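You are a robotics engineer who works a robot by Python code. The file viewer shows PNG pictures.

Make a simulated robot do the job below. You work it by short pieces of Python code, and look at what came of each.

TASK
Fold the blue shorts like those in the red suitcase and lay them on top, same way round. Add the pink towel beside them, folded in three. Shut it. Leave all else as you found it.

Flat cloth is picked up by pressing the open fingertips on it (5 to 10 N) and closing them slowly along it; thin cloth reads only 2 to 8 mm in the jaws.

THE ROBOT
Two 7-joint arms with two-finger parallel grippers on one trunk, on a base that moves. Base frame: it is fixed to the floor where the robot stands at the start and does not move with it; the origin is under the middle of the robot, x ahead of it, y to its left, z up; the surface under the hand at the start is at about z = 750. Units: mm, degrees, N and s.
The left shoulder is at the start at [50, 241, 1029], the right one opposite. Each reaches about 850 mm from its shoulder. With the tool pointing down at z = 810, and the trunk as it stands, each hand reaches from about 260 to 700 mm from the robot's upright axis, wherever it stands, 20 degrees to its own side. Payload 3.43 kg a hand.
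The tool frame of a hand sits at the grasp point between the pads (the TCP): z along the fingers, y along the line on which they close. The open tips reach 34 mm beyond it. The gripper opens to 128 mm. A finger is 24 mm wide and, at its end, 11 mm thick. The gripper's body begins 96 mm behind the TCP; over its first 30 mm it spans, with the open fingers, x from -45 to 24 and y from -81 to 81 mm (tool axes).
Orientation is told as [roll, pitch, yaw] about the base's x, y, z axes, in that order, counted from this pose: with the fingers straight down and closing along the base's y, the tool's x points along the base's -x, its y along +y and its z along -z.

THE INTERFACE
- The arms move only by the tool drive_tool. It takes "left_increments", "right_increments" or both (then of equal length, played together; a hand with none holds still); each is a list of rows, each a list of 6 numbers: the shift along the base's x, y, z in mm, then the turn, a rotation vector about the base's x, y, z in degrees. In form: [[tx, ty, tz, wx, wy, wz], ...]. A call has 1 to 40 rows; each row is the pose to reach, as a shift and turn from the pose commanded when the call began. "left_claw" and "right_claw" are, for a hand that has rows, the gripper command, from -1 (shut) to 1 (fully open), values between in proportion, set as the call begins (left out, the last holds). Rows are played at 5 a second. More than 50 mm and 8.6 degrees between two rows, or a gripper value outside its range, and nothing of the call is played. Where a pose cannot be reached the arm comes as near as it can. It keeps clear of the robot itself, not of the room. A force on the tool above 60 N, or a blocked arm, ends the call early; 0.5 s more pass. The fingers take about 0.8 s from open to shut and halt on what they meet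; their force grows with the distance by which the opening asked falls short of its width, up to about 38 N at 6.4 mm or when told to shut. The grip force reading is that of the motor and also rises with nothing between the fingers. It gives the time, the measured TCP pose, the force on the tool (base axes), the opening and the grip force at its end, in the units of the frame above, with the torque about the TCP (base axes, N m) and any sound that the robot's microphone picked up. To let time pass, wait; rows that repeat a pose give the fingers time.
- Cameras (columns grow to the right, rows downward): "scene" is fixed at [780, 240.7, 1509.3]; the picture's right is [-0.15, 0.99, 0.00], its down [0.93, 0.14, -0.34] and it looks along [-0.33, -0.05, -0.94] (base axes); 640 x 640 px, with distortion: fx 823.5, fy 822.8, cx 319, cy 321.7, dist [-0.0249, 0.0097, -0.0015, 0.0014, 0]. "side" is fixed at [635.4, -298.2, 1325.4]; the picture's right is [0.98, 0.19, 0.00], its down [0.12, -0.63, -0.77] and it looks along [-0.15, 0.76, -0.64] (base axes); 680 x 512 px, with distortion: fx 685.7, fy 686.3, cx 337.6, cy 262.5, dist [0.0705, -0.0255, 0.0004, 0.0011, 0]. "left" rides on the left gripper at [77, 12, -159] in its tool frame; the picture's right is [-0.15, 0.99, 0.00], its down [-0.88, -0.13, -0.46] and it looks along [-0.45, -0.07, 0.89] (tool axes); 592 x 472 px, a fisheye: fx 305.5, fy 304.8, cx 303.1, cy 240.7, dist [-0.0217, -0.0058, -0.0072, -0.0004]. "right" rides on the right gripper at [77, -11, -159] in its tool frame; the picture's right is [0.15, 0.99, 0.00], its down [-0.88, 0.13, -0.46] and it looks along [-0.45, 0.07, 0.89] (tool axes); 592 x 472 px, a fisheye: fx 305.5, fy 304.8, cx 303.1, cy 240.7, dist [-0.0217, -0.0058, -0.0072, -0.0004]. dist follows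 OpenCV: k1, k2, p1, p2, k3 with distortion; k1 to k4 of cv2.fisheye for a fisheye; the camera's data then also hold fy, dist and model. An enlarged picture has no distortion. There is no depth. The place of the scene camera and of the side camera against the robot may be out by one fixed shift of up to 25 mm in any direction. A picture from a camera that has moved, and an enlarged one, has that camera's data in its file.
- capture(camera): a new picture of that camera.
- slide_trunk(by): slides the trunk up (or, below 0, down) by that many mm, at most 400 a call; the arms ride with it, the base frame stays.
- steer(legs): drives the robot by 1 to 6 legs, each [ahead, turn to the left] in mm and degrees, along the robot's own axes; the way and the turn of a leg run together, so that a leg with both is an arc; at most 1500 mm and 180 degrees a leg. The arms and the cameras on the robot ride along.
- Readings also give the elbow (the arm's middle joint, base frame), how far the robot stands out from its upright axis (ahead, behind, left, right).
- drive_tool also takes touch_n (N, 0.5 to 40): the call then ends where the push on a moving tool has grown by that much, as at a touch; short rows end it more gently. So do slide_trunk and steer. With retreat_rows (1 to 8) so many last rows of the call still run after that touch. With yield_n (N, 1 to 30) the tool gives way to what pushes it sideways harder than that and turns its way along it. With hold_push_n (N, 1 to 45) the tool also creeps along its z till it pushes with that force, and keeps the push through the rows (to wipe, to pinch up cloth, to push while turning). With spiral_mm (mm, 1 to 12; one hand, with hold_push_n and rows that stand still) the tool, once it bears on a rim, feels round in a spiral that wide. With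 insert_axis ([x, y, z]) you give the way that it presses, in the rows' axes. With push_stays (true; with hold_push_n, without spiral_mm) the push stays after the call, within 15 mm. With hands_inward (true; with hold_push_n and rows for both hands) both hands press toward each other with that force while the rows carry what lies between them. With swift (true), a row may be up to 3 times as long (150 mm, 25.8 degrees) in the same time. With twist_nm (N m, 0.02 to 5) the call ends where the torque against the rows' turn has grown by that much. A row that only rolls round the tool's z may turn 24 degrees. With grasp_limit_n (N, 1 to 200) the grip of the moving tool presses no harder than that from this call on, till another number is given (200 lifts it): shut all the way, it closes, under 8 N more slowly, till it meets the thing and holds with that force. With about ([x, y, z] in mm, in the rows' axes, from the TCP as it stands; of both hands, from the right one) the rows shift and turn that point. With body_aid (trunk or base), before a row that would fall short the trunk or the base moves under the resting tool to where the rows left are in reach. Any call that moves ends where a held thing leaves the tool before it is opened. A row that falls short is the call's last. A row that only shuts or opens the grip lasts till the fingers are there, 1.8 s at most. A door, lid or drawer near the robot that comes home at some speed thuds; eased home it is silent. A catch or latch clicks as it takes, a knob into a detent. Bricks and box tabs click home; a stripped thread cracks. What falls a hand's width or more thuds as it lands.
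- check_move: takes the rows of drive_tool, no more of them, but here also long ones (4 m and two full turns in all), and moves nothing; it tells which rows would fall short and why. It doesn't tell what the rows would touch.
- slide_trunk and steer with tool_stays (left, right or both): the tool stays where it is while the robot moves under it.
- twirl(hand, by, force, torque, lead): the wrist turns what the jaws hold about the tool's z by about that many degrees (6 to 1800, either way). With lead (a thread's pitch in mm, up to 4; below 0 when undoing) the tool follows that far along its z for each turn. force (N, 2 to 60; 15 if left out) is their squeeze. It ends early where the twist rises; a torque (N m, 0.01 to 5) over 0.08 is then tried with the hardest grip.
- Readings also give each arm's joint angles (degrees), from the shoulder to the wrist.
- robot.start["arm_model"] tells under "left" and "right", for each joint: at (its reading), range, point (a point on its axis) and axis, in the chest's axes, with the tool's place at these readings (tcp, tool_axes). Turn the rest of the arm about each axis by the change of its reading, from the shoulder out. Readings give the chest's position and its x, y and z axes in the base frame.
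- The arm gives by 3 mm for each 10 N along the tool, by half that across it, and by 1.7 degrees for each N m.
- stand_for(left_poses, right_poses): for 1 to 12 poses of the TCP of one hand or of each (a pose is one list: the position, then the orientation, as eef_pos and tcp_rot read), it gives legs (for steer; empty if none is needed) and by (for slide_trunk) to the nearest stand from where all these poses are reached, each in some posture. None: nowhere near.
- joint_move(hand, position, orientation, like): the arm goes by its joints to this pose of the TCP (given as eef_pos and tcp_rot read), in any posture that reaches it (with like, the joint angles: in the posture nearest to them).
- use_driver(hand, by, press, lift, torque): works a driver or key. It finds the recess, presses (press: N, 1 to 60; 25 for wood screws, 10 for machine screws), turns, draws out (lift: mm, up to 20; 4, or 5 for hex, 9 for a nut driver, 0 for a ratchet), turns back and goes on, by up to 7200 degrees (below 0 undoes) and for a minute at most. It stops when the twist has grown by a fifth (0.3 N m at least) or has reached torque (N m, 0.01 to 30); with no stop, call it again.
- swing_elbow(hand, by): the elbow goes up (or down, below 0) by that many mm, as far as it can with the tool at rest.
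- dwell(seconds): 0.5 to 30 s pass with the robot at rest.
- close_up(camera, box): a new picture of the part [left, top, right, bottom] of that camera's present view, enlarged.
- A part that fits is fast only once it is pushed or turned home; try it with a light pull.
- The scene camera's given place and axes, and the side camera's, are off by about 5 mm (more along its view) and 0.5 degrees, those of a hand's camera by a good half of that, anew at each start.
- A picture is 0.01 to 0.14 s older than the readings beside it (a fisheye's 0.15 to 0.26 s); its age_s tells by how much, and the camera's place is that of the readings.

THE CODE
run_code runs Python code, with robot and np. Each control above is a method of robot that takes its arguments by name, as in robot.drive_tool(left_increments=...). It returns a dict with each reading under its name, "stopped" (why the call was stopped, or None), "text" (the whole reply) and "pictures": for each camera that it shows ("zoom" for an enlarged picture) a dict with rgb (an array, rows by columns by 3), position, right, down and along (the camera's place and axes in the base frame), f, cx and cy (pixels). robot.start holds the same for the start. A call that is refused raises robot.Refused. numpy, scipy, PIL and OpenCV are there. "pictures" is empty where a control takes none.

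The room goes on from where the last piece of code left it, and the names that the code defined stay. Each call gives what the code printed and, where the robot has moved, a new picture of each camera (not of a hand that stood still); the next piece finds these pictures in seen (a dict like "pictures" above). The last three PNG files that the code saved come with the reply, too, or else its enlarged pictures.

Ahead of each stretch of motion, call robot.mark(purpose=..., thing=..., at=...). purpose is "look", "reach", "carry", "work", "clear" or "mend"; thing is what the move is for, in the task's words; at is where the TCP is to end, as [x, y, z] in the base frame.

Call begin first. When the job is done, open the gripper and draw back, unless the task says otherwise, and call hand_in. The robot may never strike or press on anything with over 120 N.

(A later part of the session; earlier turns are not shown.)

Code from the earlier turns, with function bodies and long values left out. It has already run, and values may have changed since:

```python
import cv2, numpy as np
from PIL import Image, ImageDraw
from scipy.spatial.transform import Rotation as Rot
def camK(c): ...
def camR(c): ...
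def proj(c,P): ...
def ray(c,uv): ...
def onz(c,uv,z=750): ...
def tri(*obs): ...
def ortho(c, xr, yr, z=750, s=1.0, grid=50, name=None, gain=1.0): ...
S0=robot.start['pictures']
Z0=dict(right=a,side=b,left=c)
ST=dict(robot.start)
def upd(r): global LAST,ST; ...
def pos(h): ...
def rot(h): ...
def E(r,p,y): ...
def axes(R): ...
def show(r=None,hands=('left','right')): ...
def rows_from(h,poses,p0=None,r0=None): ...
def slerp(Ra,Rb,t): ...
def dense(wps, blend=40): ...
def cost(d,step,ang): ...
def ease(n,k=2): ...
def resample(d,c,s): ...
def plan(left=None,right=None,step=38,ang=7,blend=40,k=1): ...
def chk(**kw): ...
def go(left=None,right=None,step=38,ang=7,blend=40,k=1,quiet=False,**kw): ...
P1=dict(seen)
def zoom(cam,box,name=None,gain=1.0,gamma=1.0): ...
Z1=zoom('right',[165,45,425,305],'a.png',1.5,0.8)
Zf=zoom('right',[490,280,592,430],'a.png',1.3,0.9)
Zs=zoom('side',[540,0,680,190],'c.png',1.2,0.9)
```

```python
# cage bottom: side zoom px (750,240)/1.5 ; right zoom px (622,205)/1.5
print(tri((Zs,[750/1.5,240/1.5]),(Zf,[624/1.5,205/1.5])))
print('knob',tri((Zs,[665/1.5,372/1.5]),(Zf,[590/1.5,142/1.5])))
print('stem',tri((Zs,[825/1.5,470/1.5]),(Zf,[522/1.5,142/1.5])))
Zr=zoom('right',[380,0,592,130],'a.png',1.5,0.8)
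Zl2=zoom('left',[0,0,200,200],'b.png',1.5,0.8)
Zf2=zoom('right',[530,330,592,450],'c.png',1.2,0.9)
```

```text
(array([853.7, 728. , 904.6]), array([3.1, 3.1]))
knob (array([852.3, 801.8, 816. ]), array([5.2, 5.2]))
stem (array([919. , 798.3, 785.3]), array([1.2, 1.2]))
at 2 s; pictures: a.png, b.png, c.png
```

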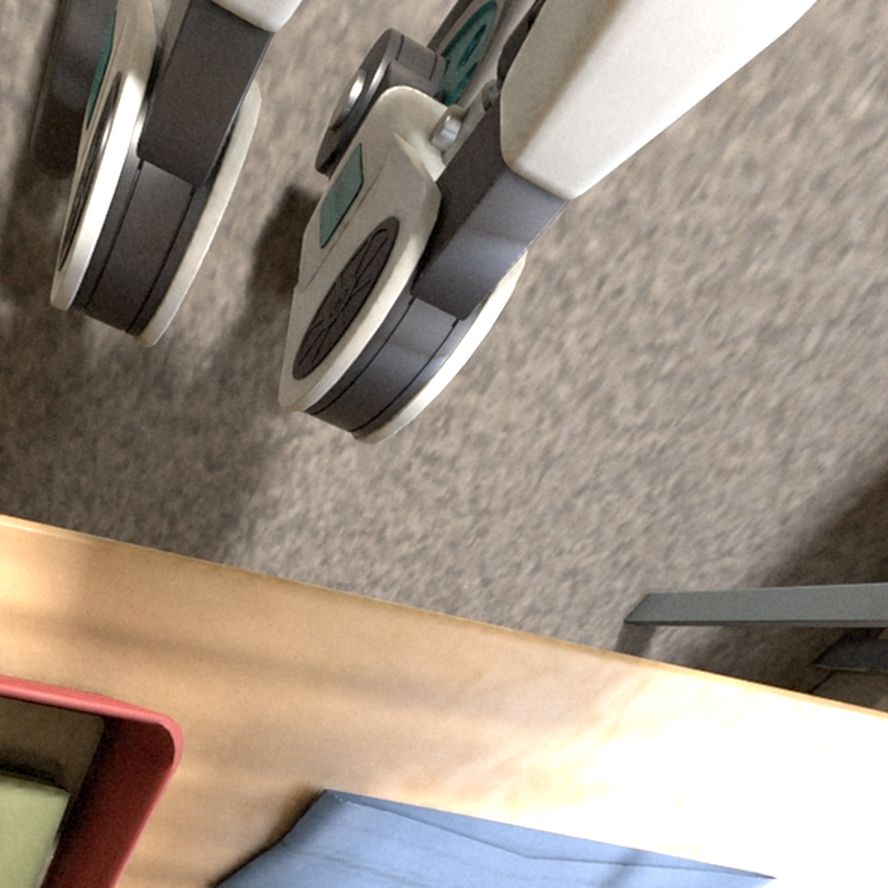

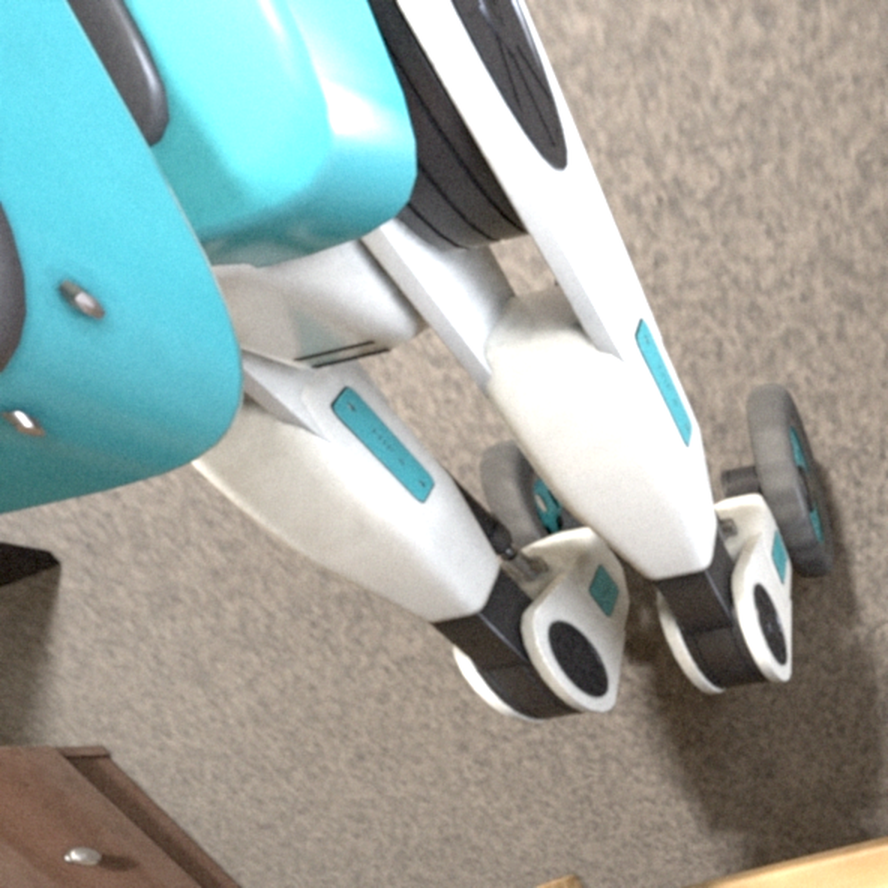

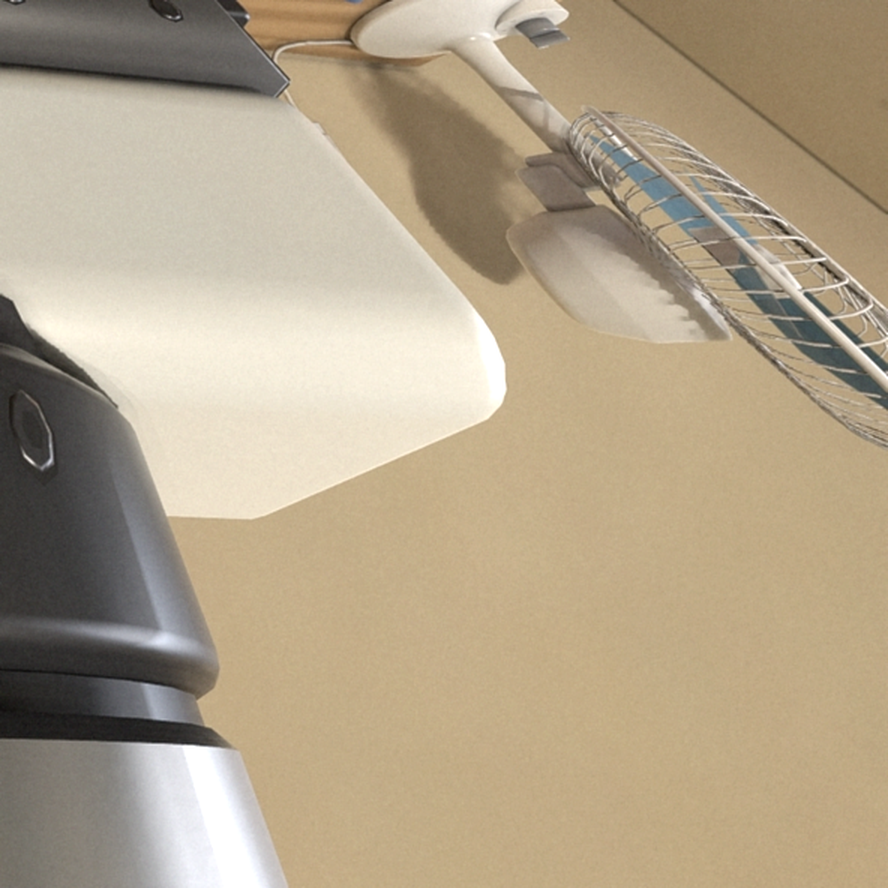

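```python
def ony(c,uv,y):
    d=ray(c,uv); t=(y-c['position'][1])/d[:,1]; return c['position']+d*t[:,None]
pts=np.array([[240,400],[200,460],[100,490],[10,510],[410,190],[350,240],[560,165],[520,230],[700,440],[715,560],[660,580],[790,680],[775,395],[820,570]])/1.5
for y in (60,100,140,180):
    print(y); print(ony(Zl2,pts,y).round(0).tolist())
# knee, thigh from scene + left
print(tri((P1['scene'],[333,124]),(Zl2,[712/1.5,568/1.5])))
print(tri((P1['scene'],[290,121]),(Zl2,[655/1.5,580/1.5])))
print(robot.stand_for(left_poses=[[900,590,790,0,-35,20],[960,0,800,0,-35,-20]],right_poses=[[460,440,790,0,0,0],[490,70,800,0,0,0]]))
```

```text
60
[[83.0, 60.0, 732.0], [118.0, 60.0, 767.0], [143.0, 60.0, 809.0], [158.0, 60.0, 838.0], [-114.0, 60.0, 527.0], [-43.0, 60.0, 607.0], [-305.0, 60.0, 258.0], [-180.0, 60.0, 392.0], [-176.0, 60.0, 64.0], [-4.0, 60.0, 154.0], [68.0, 60.0, 358.0], [143.0, 60.0, -77.0], [-531.0, 60.0, -604.0], [-198.0, 60.0, -695.0]]
100
[[106.0, 100.0, 771.0], [137.0, 100.0, 802.0], [159.0, 100.0, 839.0], [173.0, 100.0, 864.0], [-67.0, 100.0, 591.0], [-5.0, 100.0, 662.0], [-235.0, 100.0, 354.0], [-125.0, 100.0, 472.0], [-121.0, 100.0, 184.0], [30.0, 100.0, 263.0], [94.0, 100.0, 442.0], [159.0, 100.0, 60.0], [-433.0, 100.0, -404.0], [-141.0, 100.0, -484.0]]
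140
[[130.0, 140.0, 811.0], [156.0, 140.0, 837.0], [175.0, 140.0, 869.0], [187.0, 140.0, 891.0], [-20.0, 140.0, 655.0], [34.0, 140.0, 716.0], [-165.0, 140.0, 451.0], [-70.0, 140.0, 552.0], [-66.0, 140.0, 304.0], [64.0, 140.0, 372.0], [119.0, 140.0, 526.0], [175.0, 140.0, 197.0], [-336.0, 140.0, -203.0], [-83.0, 140.0, -272.0]]
180
[[153.0, 180.0, 850.0], [176.0, 180.0, 872.0], [192.0, 180.0, 899.0], [202.0, 180.0, 917.0], [28.0, 180.0, 719.0], [73.0, 180.0, 770.0], [-94.0, 180.0, 547.0], [-14.0, 180.0, 633.0], [-12.0, 180.0, 423.0], [98.0, 180.0, 481.0], [144.0, 180.0, 611.0], [192.0, 180.0, 334.0], [-238.0, 180.0, -3.0], [-26.0, 180.0, -61.0]]
(array([ 89.3, 156.6, 440.8]), array([3.5, 3.5]))
(array([ 89.4,  89.8, 435.6]), array([2., 2.]))
{'stopped': None, 'text': 'legs: None\nby: None', 'legs': None, 'by': None, 'pictures': {}}
at 2 s; pictures: scene, side
```

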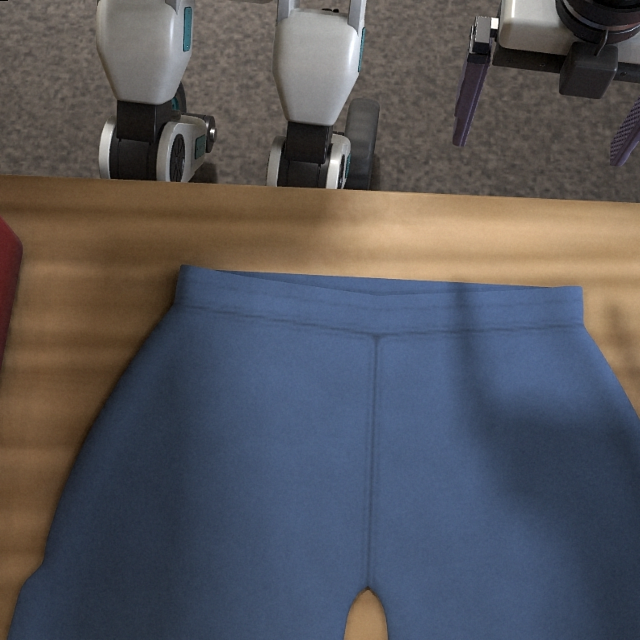

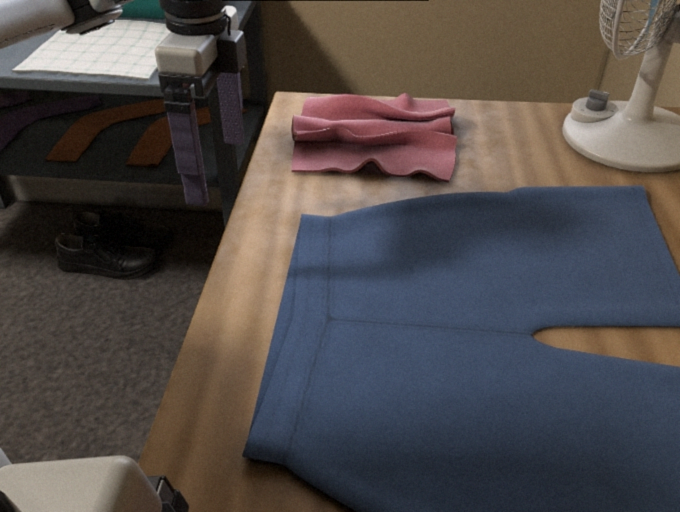

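```python
from scipy.optimize import least_squares
AM=robot.start['arm_model']
def rodr(a,t):
    K=np.array([[0,-a[2],a[1]],[a[2],0,-a[0]],[-a[1],a[0],0]]); return np.eye(3)+np.sin(t)*K+(1-np.cos(t))*K@K
MM={h:dict(at=np.array(AM[h]['at']),rg=np.array(AM[h]['range']),pt=np.array(AM[h]['point']),ax=np.array([np.array(a)/np.linalg.norm(a) for a in AM[h]['axis']]),tcp=np.array(AM[h]['tcp']),T=np.array(AM[h]['tool_axes']).T) for h in('left','right')}
def fk(h,q):
    m=MM[h]; R=np.eye(3); t=np.zeros(3); P=[];A=[]
    for i in range(7):
        P.append(R@m['pt'][i]+t); A.append(R@m['ax'][i])
        Ri=rodr(m['ax'][i],np.radians(q[i]-m['at'][i]))
        t=R@(m['pt'][i]-Ri@m['pt'][i])+t; R=R@Ri
    return R@m['tcp']+t, R@m['T'], np.array(P), np.array(A)
def ik(h,p,T,q0,it=60,marg=3):
    m=MM[h]; q=np.array(q0,float); lo=m['rg'][:,0]+marg; hi=m['rg'][:,1]-marg
    for _ in range(it):
        x,R,P,A=fk(h,q)
        e=np.r_[p-x,200*Rot.from_matrix(T@R.T).as_rotvec()]
        if np.linalg.norm(e)<0.3: break
        J=np.r_[np.cross(A,x-P).T,200*A.T]
        w=np.ones(7)
        for _2 in range(3):
            Jw=J*w; dq=w*(Jw.T@np.linalg.solve(Jw@Jw.T+400*np.eye(6),e))
            bad=((q>=hi)&(dq>0))|((q<=lo)&(dq<0))
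            if not bad.any(): break
            w[bad]=0
        dq=np.degrees(dq); dq*=min(1,15/max(np.abs(dq).max(),1e-9))
        q=np.clip(q+dq,lo,hi)
    return q,np.linalg.norm(e),P
TH=5.6
Rt=E(0,0,TH); O=np.array([382.,0,0])
def W(u,v,z): return O+Rt.apply([u,v,0])+[0,0,z]
def UV(p): return Rt.inv().apply(np.asarray(p,float)-O)
def tochest(p,R,base):
    bx,by,hd,cz=base; B=E(0,0,hd)
    return B.inv().apply(np.asarray(p)-[bx,by,cz]), B.inv().as_matrix()@axes(R)
def orthoT(c,ur,vr,z=750,s=1.0,grid=50,name=None,gain=1.0):
    c2=dict(c); c2['position']=UV(c['position'])
    for k in('right','down','along'): c2[k]=Rt.inv().apply(c[k])
    return ortho(c2,ur,vr,z,s,grid,name,gain)
print(fk('right',ST['right_joint angles'])[0]+ST['chest position'],pos('right'),ST['chest position'],ST['robot x, y, heading'])
orthoT(P1['scene'],(-50,500),(-150,550),z=754,s=1.4,name='a.png')
orthoT(P1['side'],(-50,700),(0,900),z=754,s=1.1,name='b.png')
orthoT(P1['right'],(-50,750),(-800,700),z=754,s=0.8,name='c.png',gain=1.3)
```

```text
[ 570.5 -250.6 1000.2] [ 570.4 -250.8  999.9] [0.0, -0.0, 1028.4] [1.3, 0.7, 0.2]
at 2 s; pictures: a.png, b.png, c.png
```

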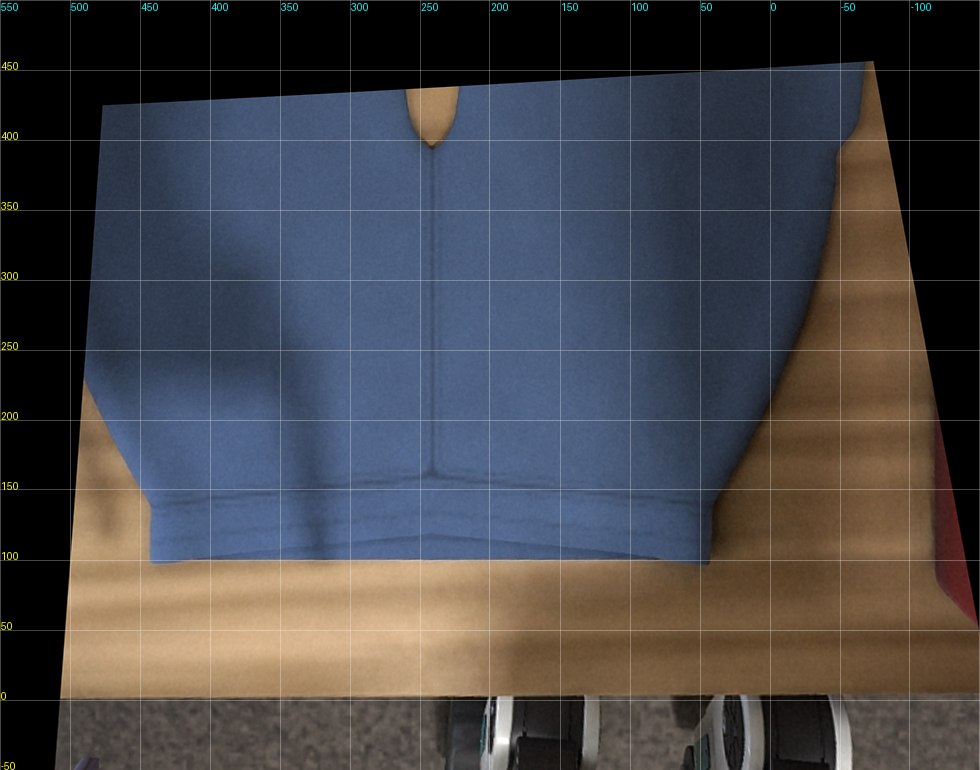

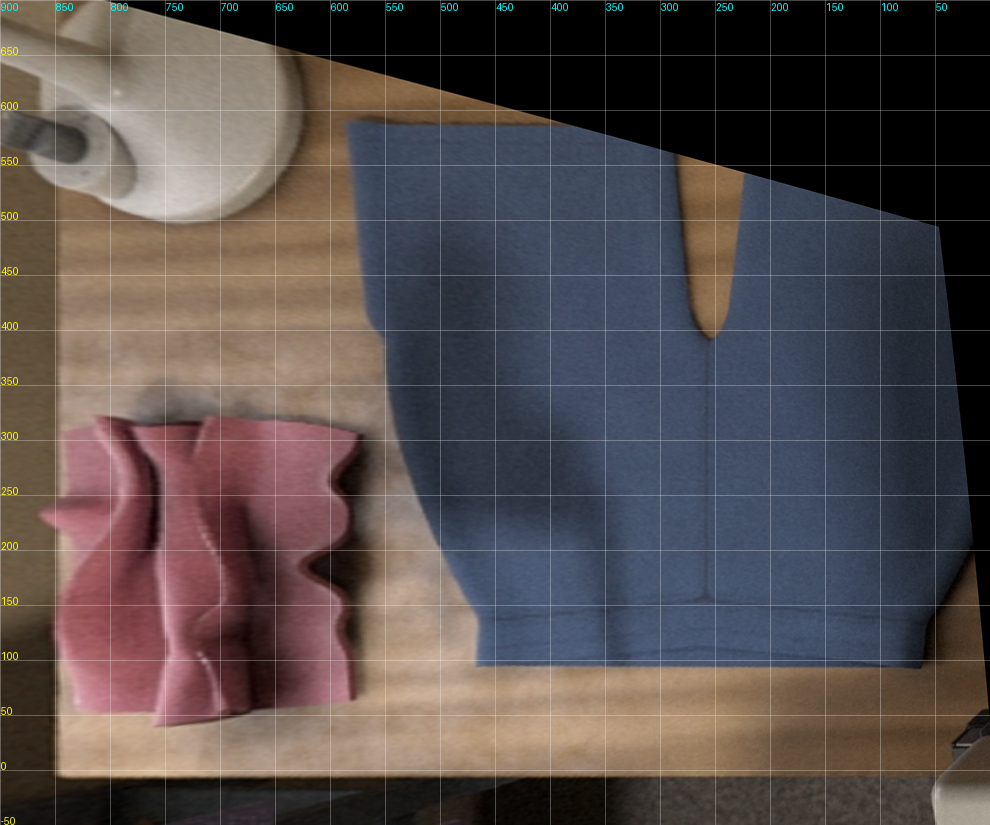

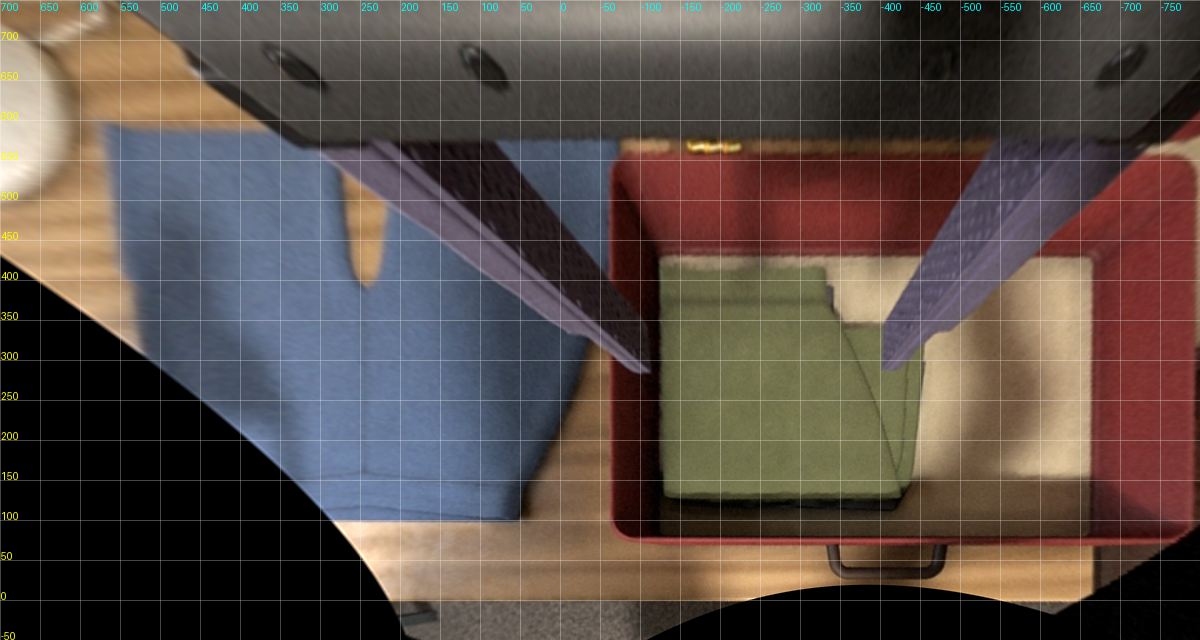

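```python
def TR(yaw,pitch,spin=0,lean=0):
    # yaw against table u; pitch>0 fingers point forward; spin about tool z; lean>0: body leans to the right (about u)
    R=E(0,0,TH)*E(lean,0,0)*E(0,0,yaw)*E(0,-pitch,0)
    z=axes(R)[:,2]
    return Rot.from_rotvec(z*np.radians(spin))*R
def tcp_for(tip,R,back=34): return np.asarray(tip)-axes(R)[:,2]*back
def baseT(u,v,hd,cz=1029):
    p=W(u,v,0); return (p[0],p[1],TH+hd,cz)
def wrist_dist(h,p,R,base):
    pc,T=tochest(p,R,base); w=pc-T[:,2]*236
    return np.linalg.norm(w-MM[h]['pt'][1]),w
Lmax=np.linalg.norm(MM['left']['pt'][3]-MM['left']['pt'][1])+np.linalg.norm(MM['left']['pt'][5]-MM['left']['pt'][3]); print(Lmax)
q=np.array(MM['left']['at']); 
for e in (2,10,20,30,40,60,144):
    q[3]=e; P=fk('left',q)[2]; print(e,np.linalg.norm(P[5]-P[1]).round())
res=[]
for far,near in(('left','right'),('right','left')):
  for hd in range(-50,51,10):
    ub=-(max(170*np.cos(np.radians(hd))+100*abs(np.sin(np.radians(hd))),190*abs(np.sin(np.radians(hd))))+25)
    for vb in range(-50,551,25):
      for cz in (980,1029,1080):
        b=baseT(ub,vb,hd,cz); ds=[]
        for tip in ((555,540,752),(555,-45,765)):
            ds.append(min(wrist_dist(far,tcp_for(W(*tip),TR(y,50)),TR(y,50),b)[0] for y in range(-35,36,5)))
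        for tip,leans in (((120,420,752),(0,)),((120,75,765),(0,20,40))):
            ds.append(min(wrist_dist(near,tcp_for(W(*tip),TR(0,0,0,l)),TR(0,0,0,l),b)[0] for l in leans))
        res.append((max(ds),far,hd,round(ub),vb,cz,np.round(ds)))
res.sort(key=lambda x:x[0])
for f in('left','right'):
    for r_ in [x for x in res if x[1]==f][:8]: print(r_)
```

```text
611.3628522834647
2 611.0
10 611.0
20 608.0
30 600.0
40 587.0
60 548.0
144 227.0
(np.float64(552.1722157966279), 'left', -50, -211, 350, 980, array([352., 548., 552., 493.]))
(np.float64(553.8695838662036), 'left', -50, -211, 350, 1029, array([362., 554., 551., 490.]))
(np.float64(563.002029817278), 'left', -50, -211, 325, 1029, array([366., 536., 563., 487.]))
(np.float64(564.4449886050493), 'left', -50, -211, 350, 1080, array([380., 564., 554., 492.]))
(np.float64(564.5230602715668), 'left', -50, -211, 325, 980, array([355., 530., 565., 490.]))
(np.float64(565.9384114710497), 'left', -50, -211, 325, 1080, array([383., 547., 566., 489.]))
(np.float64(566.2028537083653), 'left', -50, -211, 375, 980, array([349., 566., 541., 498.]))
(np.float64(567.2000431306668), 'left', -40, -220, 300, 1029, array([395., 567., 567., 456.]))
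(np.float64(552.9159217433585), 'right', 50, -211, 150, 1029, array([553., 359., 490., 553.]))
(np.float64(555.6122897464631), 'right', 50, -211, 150, 980, array([546., 350., 491., 556.]))
(np.float64(563.6238567073225), 'right', 50, -211, 125, 980, array([564., 347., 496., 544.]))
(np.float64(564.3856053492556), 'right', 50, -211, 150, 1080, array([564., 376., 493., 555.]))
(np.float64(565.4687721350106), 'right', 50, -211, 175, 1029, array([535., 363., 486., 565.]))
(np.float64(567.2247634402754), 'right', 50, -211, 175, 1080, array([547., 379., 490., 567.]))
(np.float64(568.1055643627128), 'right', 50, -211, 175, 980, array([528., 354., 488., 568.]))
(np.float64(570.0753938974152), 'right', 40, -220, 200, 1029, array([566., 392., 456., 570.]))
at 2 s; pictures: none, as the robot has not moved
```

```python
ps=np.array([[750,2],[738,80],[729,160],[731,210],[753,238],[790,212],[825,160],[850,115]])/1.5
pf=np.array([[630,207],[690,255],[750,308],[800,352],[850,402],[885,440]])/1.5
def cres(x):
    c=x[:3]; n=E(0,x[4],x[3]).apply([1,0,0]); a=np.cross(n,[0,0,1]); a/=np.linalg.norm(a); b=np.cross(n,a)
    t=np.linspace(0,2*np.pi,1500); C=c+x[5]*(np.outer(np.cos(t),a)+np.outer(np.sin(t),b))
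    out=[]
    for cam,pp in((Zs,ps),(Zf,pf)):
        for d in ray(cam,pp):
            out.append(np.linalg.norm(np.cross(C-cam['position'],d),axis=1).min())
    return np.r_[out,(np.dot(c[:2]-[919,798],a[:2]))*0.3,(x[5]-160)*0.02]
for y0 in(0,20,40):
    s=least_squares(cres,[860,780,1050,y0,0,160],diff_step=1e-3,x_scale=[10,10,10,3,3,10]); print(s.x,UV(s.x[:3]),np.abs(s.fun).max())
print('bench foot',UV(onz(P1['side'],[[226,222]],0)), 'shoes',UV(onz(P1['side'],[[110,275]],0)))
print('bench foot L',UV(onz(S0['left'],[[463,47]],0)))
print('bench top',[UV(onz(P1['side'],[[0,85],[160,92]],z)) for z in (600,700,750)])
# table height from waist corners
zr=robot.close_up(camera='right',box=[490,110,592,212])['pictures']['zoom']
print(tri((S0['right'],[355,196]),(P1['right'],[523,132])),tri((S0['right'],[564,221]),(S0['left'],[378,237])),tri((S0['right'],[355,196]),(S0['left'],[102,291])))
```

```text
[858.5 835.4 997.3  -3.3  -4.3 127.2] [555.7 784.9 997.3] 15.022541303366847
[ 868.2  740.9 1019.5   -6.2   10.6  112.7] [ 556.2  689.9 1019.5] 18.681611157129588
[ 868.3  740.7 1020.1   -6.3   10.6  113.4] [ 556.3  689.7 1020.1] 18.76185357927619
bench foot [[-311.4 1438.     0. ]] shoes [[-591.6 1146.3    0. ]]
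bench foot L [[-175.4 1033.3    0. ]]
bench top [array([[-712.6, 1121. ,  600. ],
       [-334.3, 1129.2,  600. ]]), array([[-583.6,  922.2,  700. ],
       [-257.5,  929.2,  700. ]]), array([[-519.1,  822.7,  750. ],
       [-219.1,  829.2,  750. ]])]
(array([474.9,  67.6, 749.2]), array([1.6, 1.6])) (array([438.4, 454.2, 754.4]), array([0.2, 0.2])) (array([469.3,  64.4, 758.3]), array([1.2, 1.2]))
at 2 s; pictures: 022_zoom.png
```

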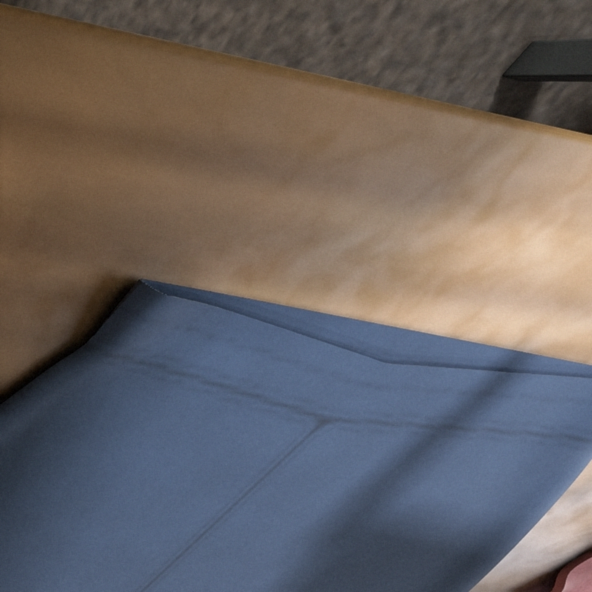

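```python
def cres2(x):
    return cres(x)[:-2]
for y0 in(-15,-25,-35):
    s=least_squares(lambda x:np.r_[cres2(x),0.1*(np.hypot(x[0]-919,x[1]-798)-65),0.2*cres(x)[-2]],[864,821,1040,y0,0,150],diff_step=1e-3,x_scale=[10,10,10,3,3,10]); print(s.x,UV(s.x[:3]),np.abs(s.fun).max())
def base_now():
    c=np.array(ST['chest position']); a=np.array(ST['chest axes'])[0]
    return (c[0],c[1],np.degrees(np.arctan2(a[1],a[0])),c[2])
def sim_legs(legs,b=None,n=12):
    x,y,h=(b or base_now())[:3]; out=[]
    for L,a in legs:
        for i in range(n):
            hm=np.radians(h+a/n/2); x+=L/n*np.cos(hm); y+=L/n*np.sin(hm); h+=a/n; out.append((x,y,h))
    return np.array(out)
tgt=baseT(-215,240,0)
f=lambda x:[[35,x[0]],[x[1],0],[50,TH-x[0]]]
s=least_squares(lambda x:sim_legs(f(x))[-1][:2]-tgt[:2],[55,200]); legs=f(s.x); print(legs,tgt)
for x,y,h in sim_legs(legs)[::3]:
    B=E(0,0,h); o=np.array([x,y,0])
    print(round(h-TH),UV(o)[:2],'R',UV(o+B.apply(pos('right')))[:2],'L',UV(o+B.apply(pos('left')))[:2],'corner',UV(o+B.apply([170,-110,0]))[0].round())
```

```text
[ 872.2  782.1 1029.8  -23.9   -0.4  134.8] [ 564.2  730.5 1029.8] 2.0126231284447
[ 871.5  793.7 1041.4  -22.1   -2.   150.1] [ 564.6  742.2 1041.4] 1.979336795168504
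[ 884.3  813.1 1178.6  -19.3    0.2  286.2] [ 579.3  760.2 1178.6] 4.165387338854393
[[35, np.float64(65.63602509696172)], [np.float64(188.9304736917972), 0], [50, np.float64(-60.036025096961716)]] (np.float64(144.60621306171043), np.float64(217.87425254742234), 5.6, 1029)
0 [-377.3   37.1] R [ 192.6 -215. ] L [-22.8 416.8] corner -208.0
16 [-368.6   38.4] R [249.2 -42.5] L [-135.9  502.7] corner -175.0
33 [-360.7   42. ] R [254.8 138.9] L [-268.6  553.2] corner -158.0
49 [-354.1   47.7] R [209.  314.6] L [-410.1  564.1] corner -160.0
60 [-342.9   66.1] R [159.3 435. ] L [-495.9  562.4] corner -163.0
60 [-319.3  107. ] R [182.9 475.9] L [-472.3  603.4] corner -139.0
60 [-295.7  147.9] R [206.5 516.8] L [-448.7  644.3] corner -115.0
60 [-272.1  188.8] R [230.1 557.7] L [-425.1  685.2] corner -92.0
55 [-254.1  219.6] R [278.3 543.3] L [-363.3  727.5] corner -67.0
40 [-245.7  228.8] R [352.4 403.6] L [-219.6  747.6] corner -45.0
25 [-235.2  235.5] R [387.8 249.4] L [-75.6 729.9] corner -35.0
10 [-223.3  239.3] R [382.   91.4] L [ 58.8 675.4] corner -37.0
at 2 s; pictures: none, as the robot has not moved
```

```python
tgt=baseT(-212,240,0)
s=least_squares(lambda x:sim_legs(f(x))[-1][:2]-tgt[:2],[55,200]); legs=[[float(a),float(b)] for a,b in f(s.x)]; print(legs)
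robot.mark(purpose='reach',thing='left edge of the blue shorts',at=[float(x) for x in W(535,525,780)])
r=upd(robot.steer(legs=legs)); print(r['text']); b=base_now(); print(UV([b[0],b[1],0]),b[2]-TH)
```

```text
[[35.0, 64.9857819947567], [190.60819267920328, 0.0], [50.0, -59.385781994756705]]
time_s: 9.4
left_eef_pos: [427.2, 654.3, 897.9]
left_tcp_rot: [0.1, 0.1, 9.2]
left_ft_force: [-0.3, -2.1, -1.8]
left_torque: [0.39, 0.04, 0.1]
left_opening: 127.9
left_finger_force: 0.1
left_joint angles: [63.7, 76.2, -39.1, 117.5, 96.5, -115.4, 40.1]
left_elbow: [185.0, 776.0, 1004.0]
right_eef_pos: [740.7, 65.9, 1000.5]
right_tcp_rot: [0.1, -13.0, 15.2]
right_ft_force: [-1.3, 0.2, -1.4]
right_torque: [-0.07, -0.21, -0.1]
right_opening: 127.9
right_finger_force: 0.0
right_joint angles: [109.7, 38.3, -83.9, 74.8, -86.3, 100.4, -148.6]
right_elbow: [491.0, -144.0, 1117.0]
trunk travel left (down, up): [-200.0, 201.0]
robot x, y, heading: [135.4, 222.1, 9.1]
stands out: [600.0, 280.0, 610.0, 480.0]
chest position: [138.5, 222.2, 1028.4]
chest axes: [[0.9873, 0.159, 0.0], [-0.159, 0.9873, -0.0002], [0.0, 0.0002, 1.0]]
[-220.7  244.9    0. ] 3.548662314892834
at 9 s; pictures: scene, right, left, side
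```

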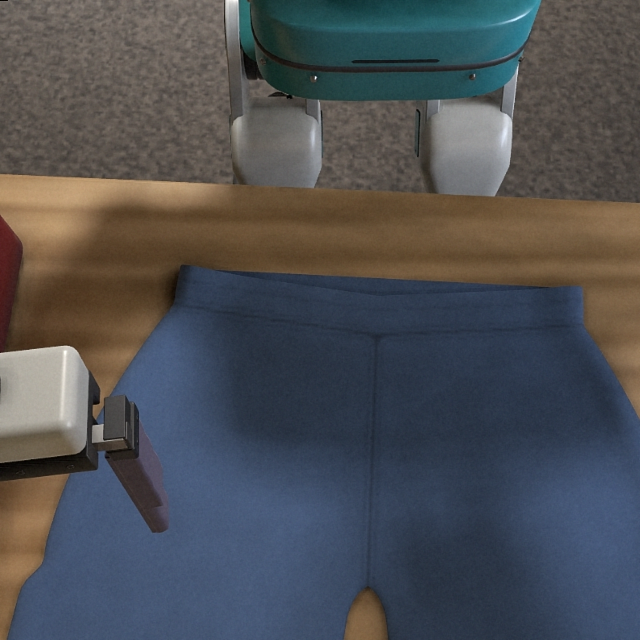

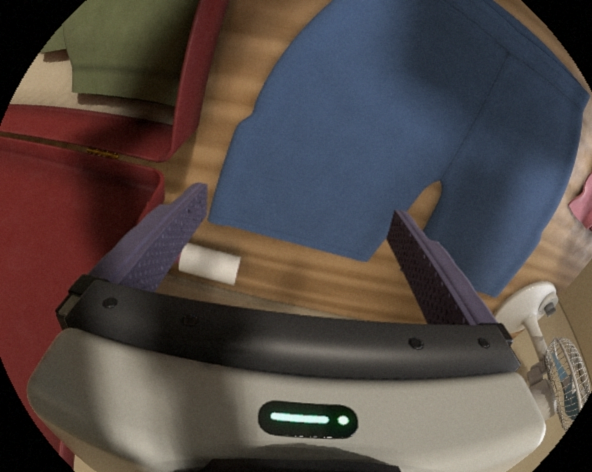

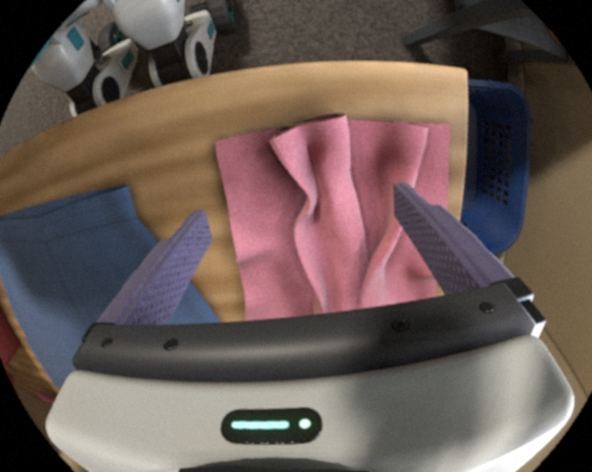

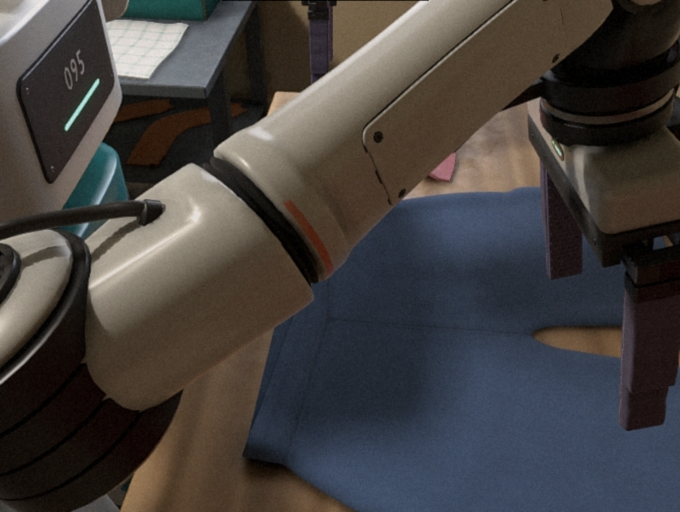

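```python
P2=dict(seen)
orthoT(P2['right'],(50,800),(-350,700),z=754,s=1.1,name='a.png',gain=1.2)
orthoT(P2['left'],(-50,400),(300,900),z=754,s=1.6,name='b.png',gain=1.0)
Z2=zoom('right',[0,110,260,370],'c.png',1.4,0.8)
Z2t=robot.close_up(camera='left',box=[205,90,465,350])['pictures']['zoom']
Z2f=robot.close_up(camera='right',box=[490,270,592,440])['pictures']['zoom']
print('torso screws',tri((P2['scene'],[474,77]),(Zl2,[82/1.5,300/1.5])))
Zb=robot.close_up(camera='left',box=[0,0,200,200])['pictures']['zoom']
print(tri((P2['scene'],[474,77]),(Zb,[82/1.5,300/1.5])),tri((P2['scene'],[313,77]),(Zb,[25/1.5,422/1.5])))
```

```text
torso screws (array([272.5, 304.7, 943.5]), array([62.3, 62.3]))
(array([217.8, 318.7, 784.8]), array([10., 10.])) (array([207.5, 144.9, 711.1]), array([3.9, 3.9]))
at 9 s; pictures: a.png, b.png, c.png
```

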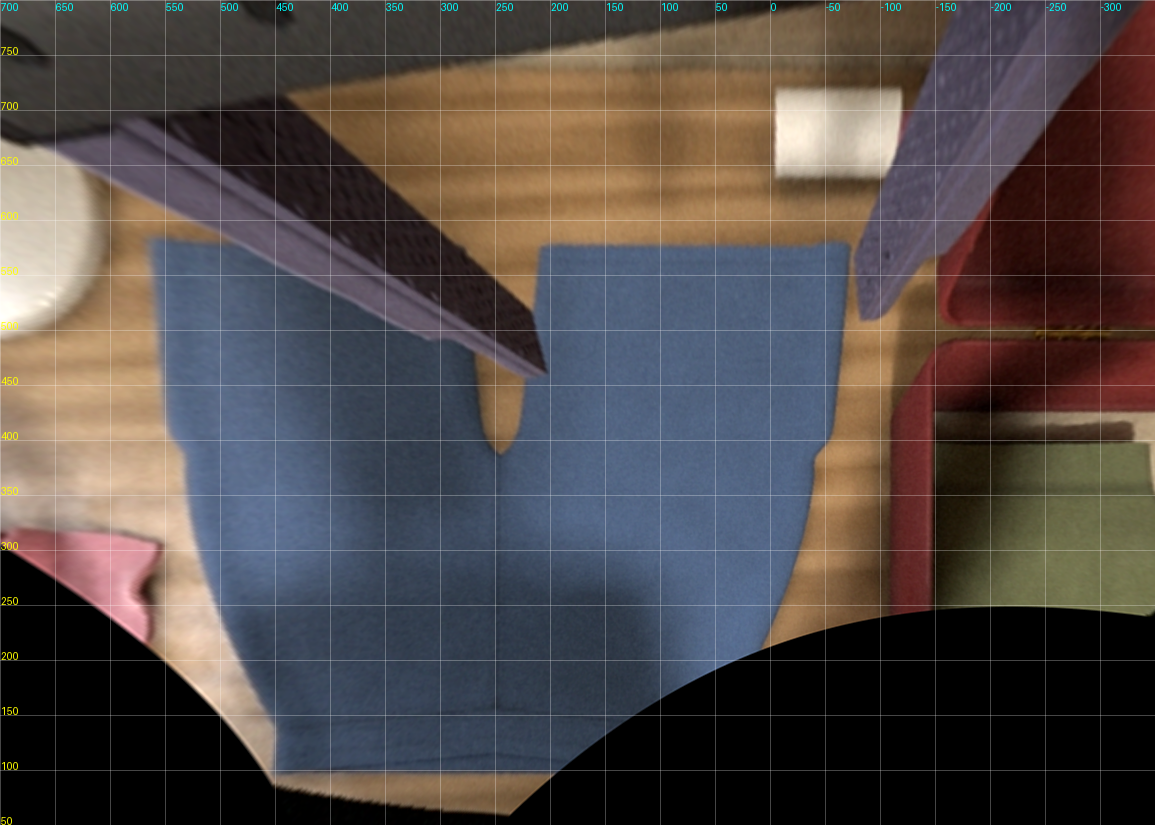

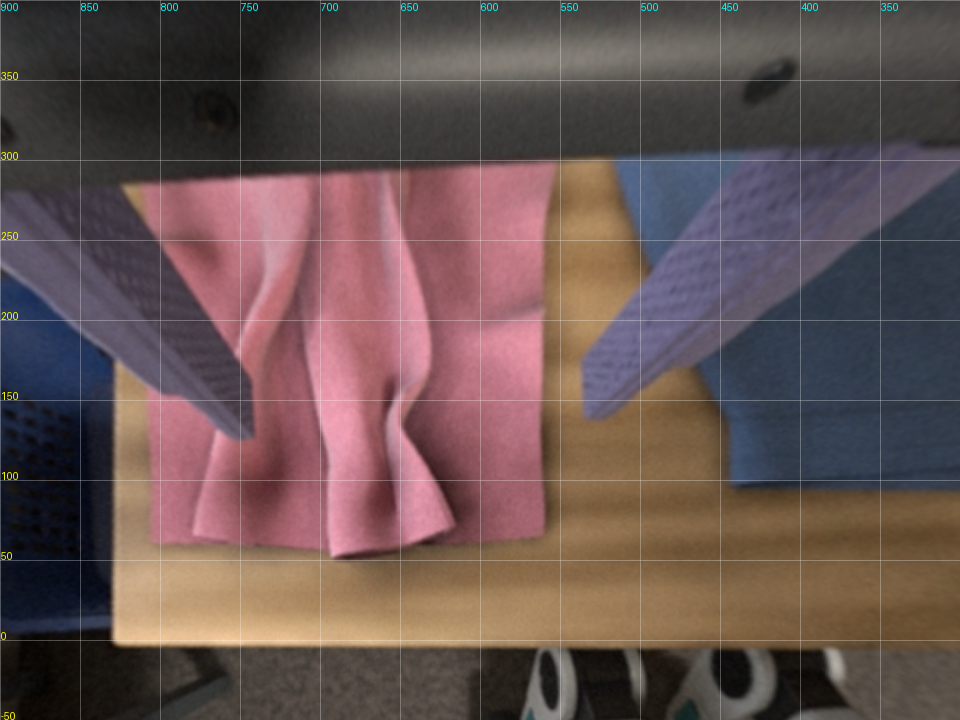

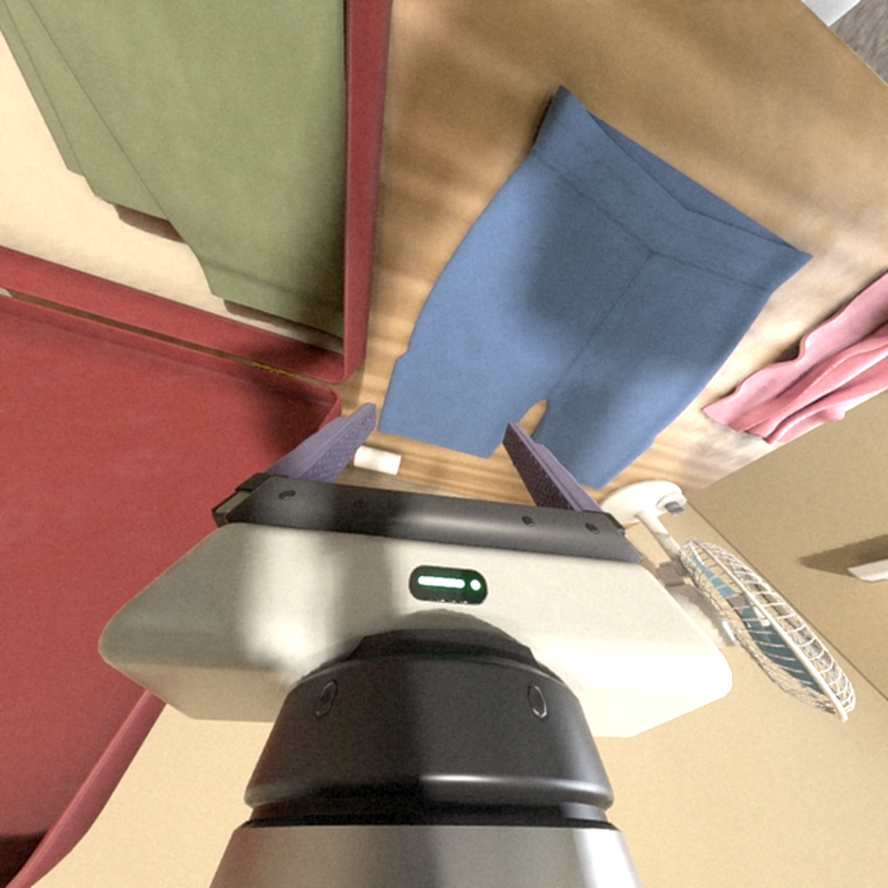

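```python
def onv(c,uv,v):
    d=Rt.inv().apply(ray(c,uv)); o=UV(c['position']); t=(v-o[1])/d[:,1]; return o+d*t[:,None]
def onu(c,uv,u):
    d=Rt.inv().apply(ray(c,uv)); o=UV(c['position']); t=(u-o[0])/d[:,0]; return o+d*t[:,None]
print(onv(Z2,np.array([[340,400],[165,695],[100,780],[28,880],[345,370],[345,100]])/1.5,-114))
print('lid left cam',onv(Z0['left'],[[338,398],[300,490],[263,585]],-114),onv(Z0['left'],[[110,280],[0,410]],-672))
print('green corner',[UV(x[0]).round() for x in (tri((P2['right'],[74,91]),(P1['right'],[250,252])),)], 'green wb kink',UV(tri((P2['right'],[66,49]),(Z1,[303/1.5,624/1.5]))[0]))
b=base_now()
def test(h,seq,base,q=None,verbose=True):
    q=np.array(ST[h+'_joint angles'] if q is None else q,float); out=[]
    for p,R in seq:
        pc,T=tochest(p,R,base); q,e,P=ik(h,pc,T,q); out.append((q,e,P))
        if verbose:
            el=UV(E(0,0,base[2]).apply(P[3])+[base[0],base[1],base[3]])
            print(h,UV(p).round(),'err %.1f'%e,q.round(),'elbow',el.round(),'wristC',P[5].round())
    return out
RL=TR(0,42); RR=TR(0,0)
test('left',[(tcp_for(W(470,520,850),RL),RL),(tcp_for(W(560,525,765),RL),RL)],b)
test('right',[(tcp_for(W(200,200,900),RR),RR),(tcp_for(W(120,410,754),RR),RR)],b)
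```

```text
[[ 456.9 -114.   851.8]
 [ 530.3 -114.  1146.5]
 [ 521.9 -114.  1176.5]
 [ 519.2 -114.  1200.5]
 [ 414.5 -114.   833.1]
 [ 184.7 -114.   839.2]]
lid left cam [[ 486.9 -114.   974.5]
 [ 497.4 -114.  1031.5]
 [ 508.8 -114.  1077.4]] [[ 427.1 -672.   844.2]
 [ 462.2 -672.   969.6]]
green corner [array([ 392., -324.,  774.])] green wb kink [ 320.6 -344.9  779.5]
left [447. 520. 875.] err 0.1 [ 68.  35. -52.  85.  45. -78.  34.] elbow [ 52. 670. 943.] wristC [526. 243.  22.]
left [537. 525. 790.] err 0.1 [ 70.  21. -54.  50.  43. -58.  21.] elbow [ 90. 600. 936.] wristC [616. 242. -63.]
right [200. 200. 934.] err 0.0 [ 106.   25.  -84.   98.  -73.  100. -100.] elbow [ 129.  -86. 1111.] wristC [417. -71. 142.]
right [120. 410. 788.] err 0.1 [ 94. -12. -95.  82. -85.  85. -83.] elbow [ 136.  111. 1050.] wristC [350. 144.  -4.]
at 9 s; pictures: none, as the robot has not moved
```

```python
def claw(mm): return float(np.clip(2*mm/128-1,-1,1))
def mark(p,t,at): robot.mark(purpose=p,thing=t,at=[float(x) for x in at])
def tip(h): return pos(h)+axes(rot(h))[:,2]*34
def tips(): 
    for h in('left','right'): print(h,'tipUV',UV(tip(h)))
RL=TR(0,38); RR=TR(0,0)
L=[(tcp_for(W(400,535,860),TR(0,28)),TR(0,28)),(tcp_for(W(556,527,785),RL),RL)]
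Rr=[(tcp_for(W(170,300,880),RR),RR),(tcp_for(W(118,411,780),RR),RR)]
c=chk(left=L,right=Rr,blend=90)
if 'every row' in c['text']:
    mark('reach','left hem and waist corners of the blue shorts',L[-1][0])
    go(left=L,right=Rr,blend=90,left_claw=claw(56),right_claw=claw(56)); tips()
```

```text
every row is in reach
t 13.1 stopped: None
left p [862.8, 576.4, 812.0] r [0.1, -38.0, 5.3] F [-1.6, 0.7, -1.2] open 56.5 g 0.0 elb [421.9, 604.0, 967.0]
right p [459.3, 420.2, 814.0] r [0.2, -0.3, 5.8] F [-0.3, -0.2, -1.4] open 55.7 g 0.0 elb [506.0, 123.0, 1064.0]
left tipUV [555.7 526.7 785.2]
right tipUV [118.1 410.8 780. ]
at 13 s; pictures: scene, right, left, side
```

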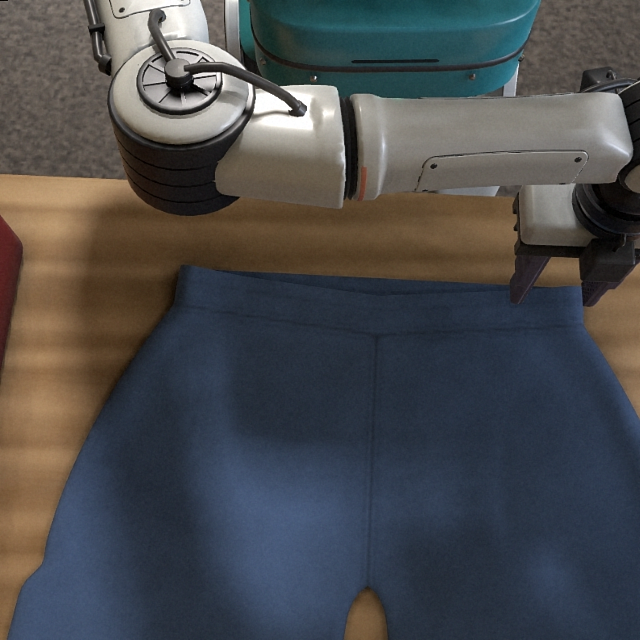

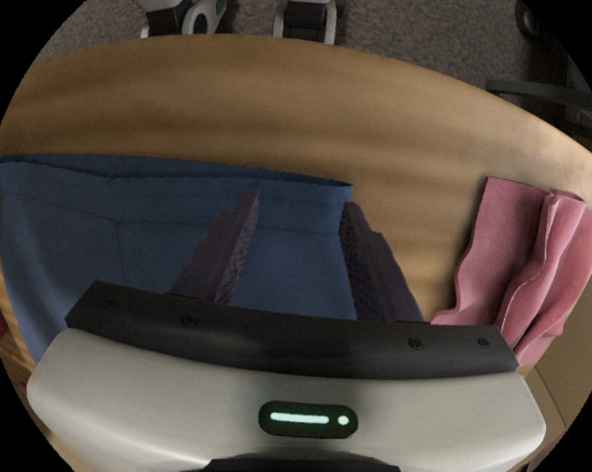

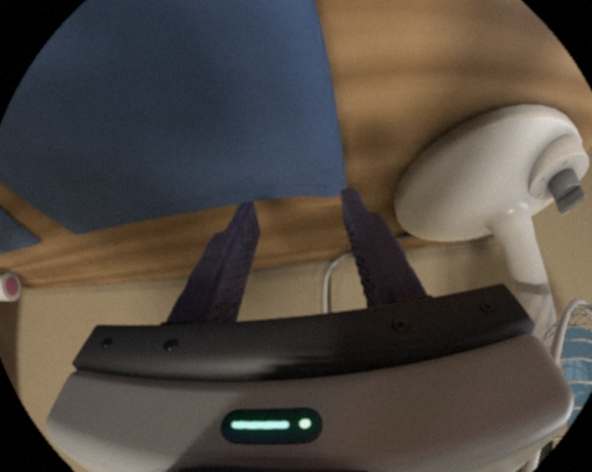

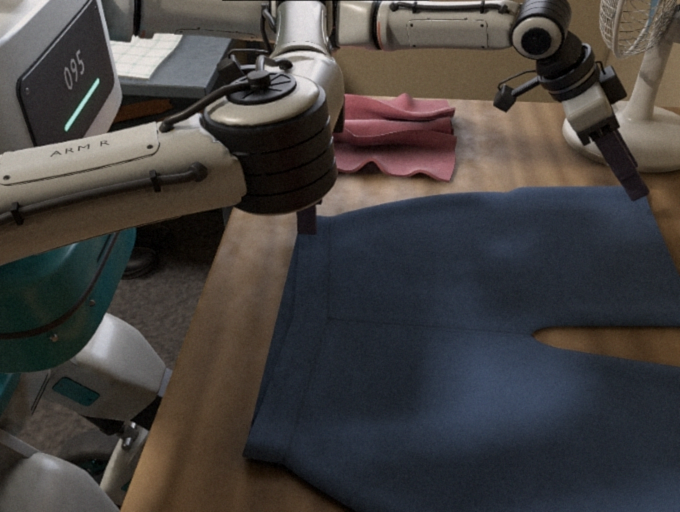

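```python
P3=dict(seen)
zl=zoom('left',[230,130,390,290],'a.png',1.5,0.8)
zr=zoom('right',[230,130,390,290],'b.png',1.8,0.8)
print(UV(onz(P3['left'],[[345,195],[80,233]],754)),UV(onz(P3['right'],[[353,185]],754)))
print(UV(tri((P3['left'],[345,195]),(P2['right'],[497,296]))[0]),UV(tri((P3['right'],[353,185]),(P2['left'],[129,186]))[0]))
orthoT(P3['left'],(450,650),(420,620),z=754,s=4,name='c.png',gain=1.5,grid=20)
# predicted fingertip corners
for h,z in(('left',zl),('right',zr)):
    A=axes(rot(h)); o=ST[h+'_opening']/2
    print(h,[ (proj(z,pos(h)+A@[12,s*o,34])[0]*1.5).round() for s in(-1,1)])
```

```text
[[589.  560.3 754. ]
 [574.3 293.3 754. ]] [[100.3 446.6 754. ]]
[575.7 558.5 760.4] [ 98.9 446.3 755.5]
left [array([175., 422.]), array([611., 360.])]
right [array([197., 359.]), array([626., 420.])]
at 13 s; pictures: a.png, b.png, c.png
```

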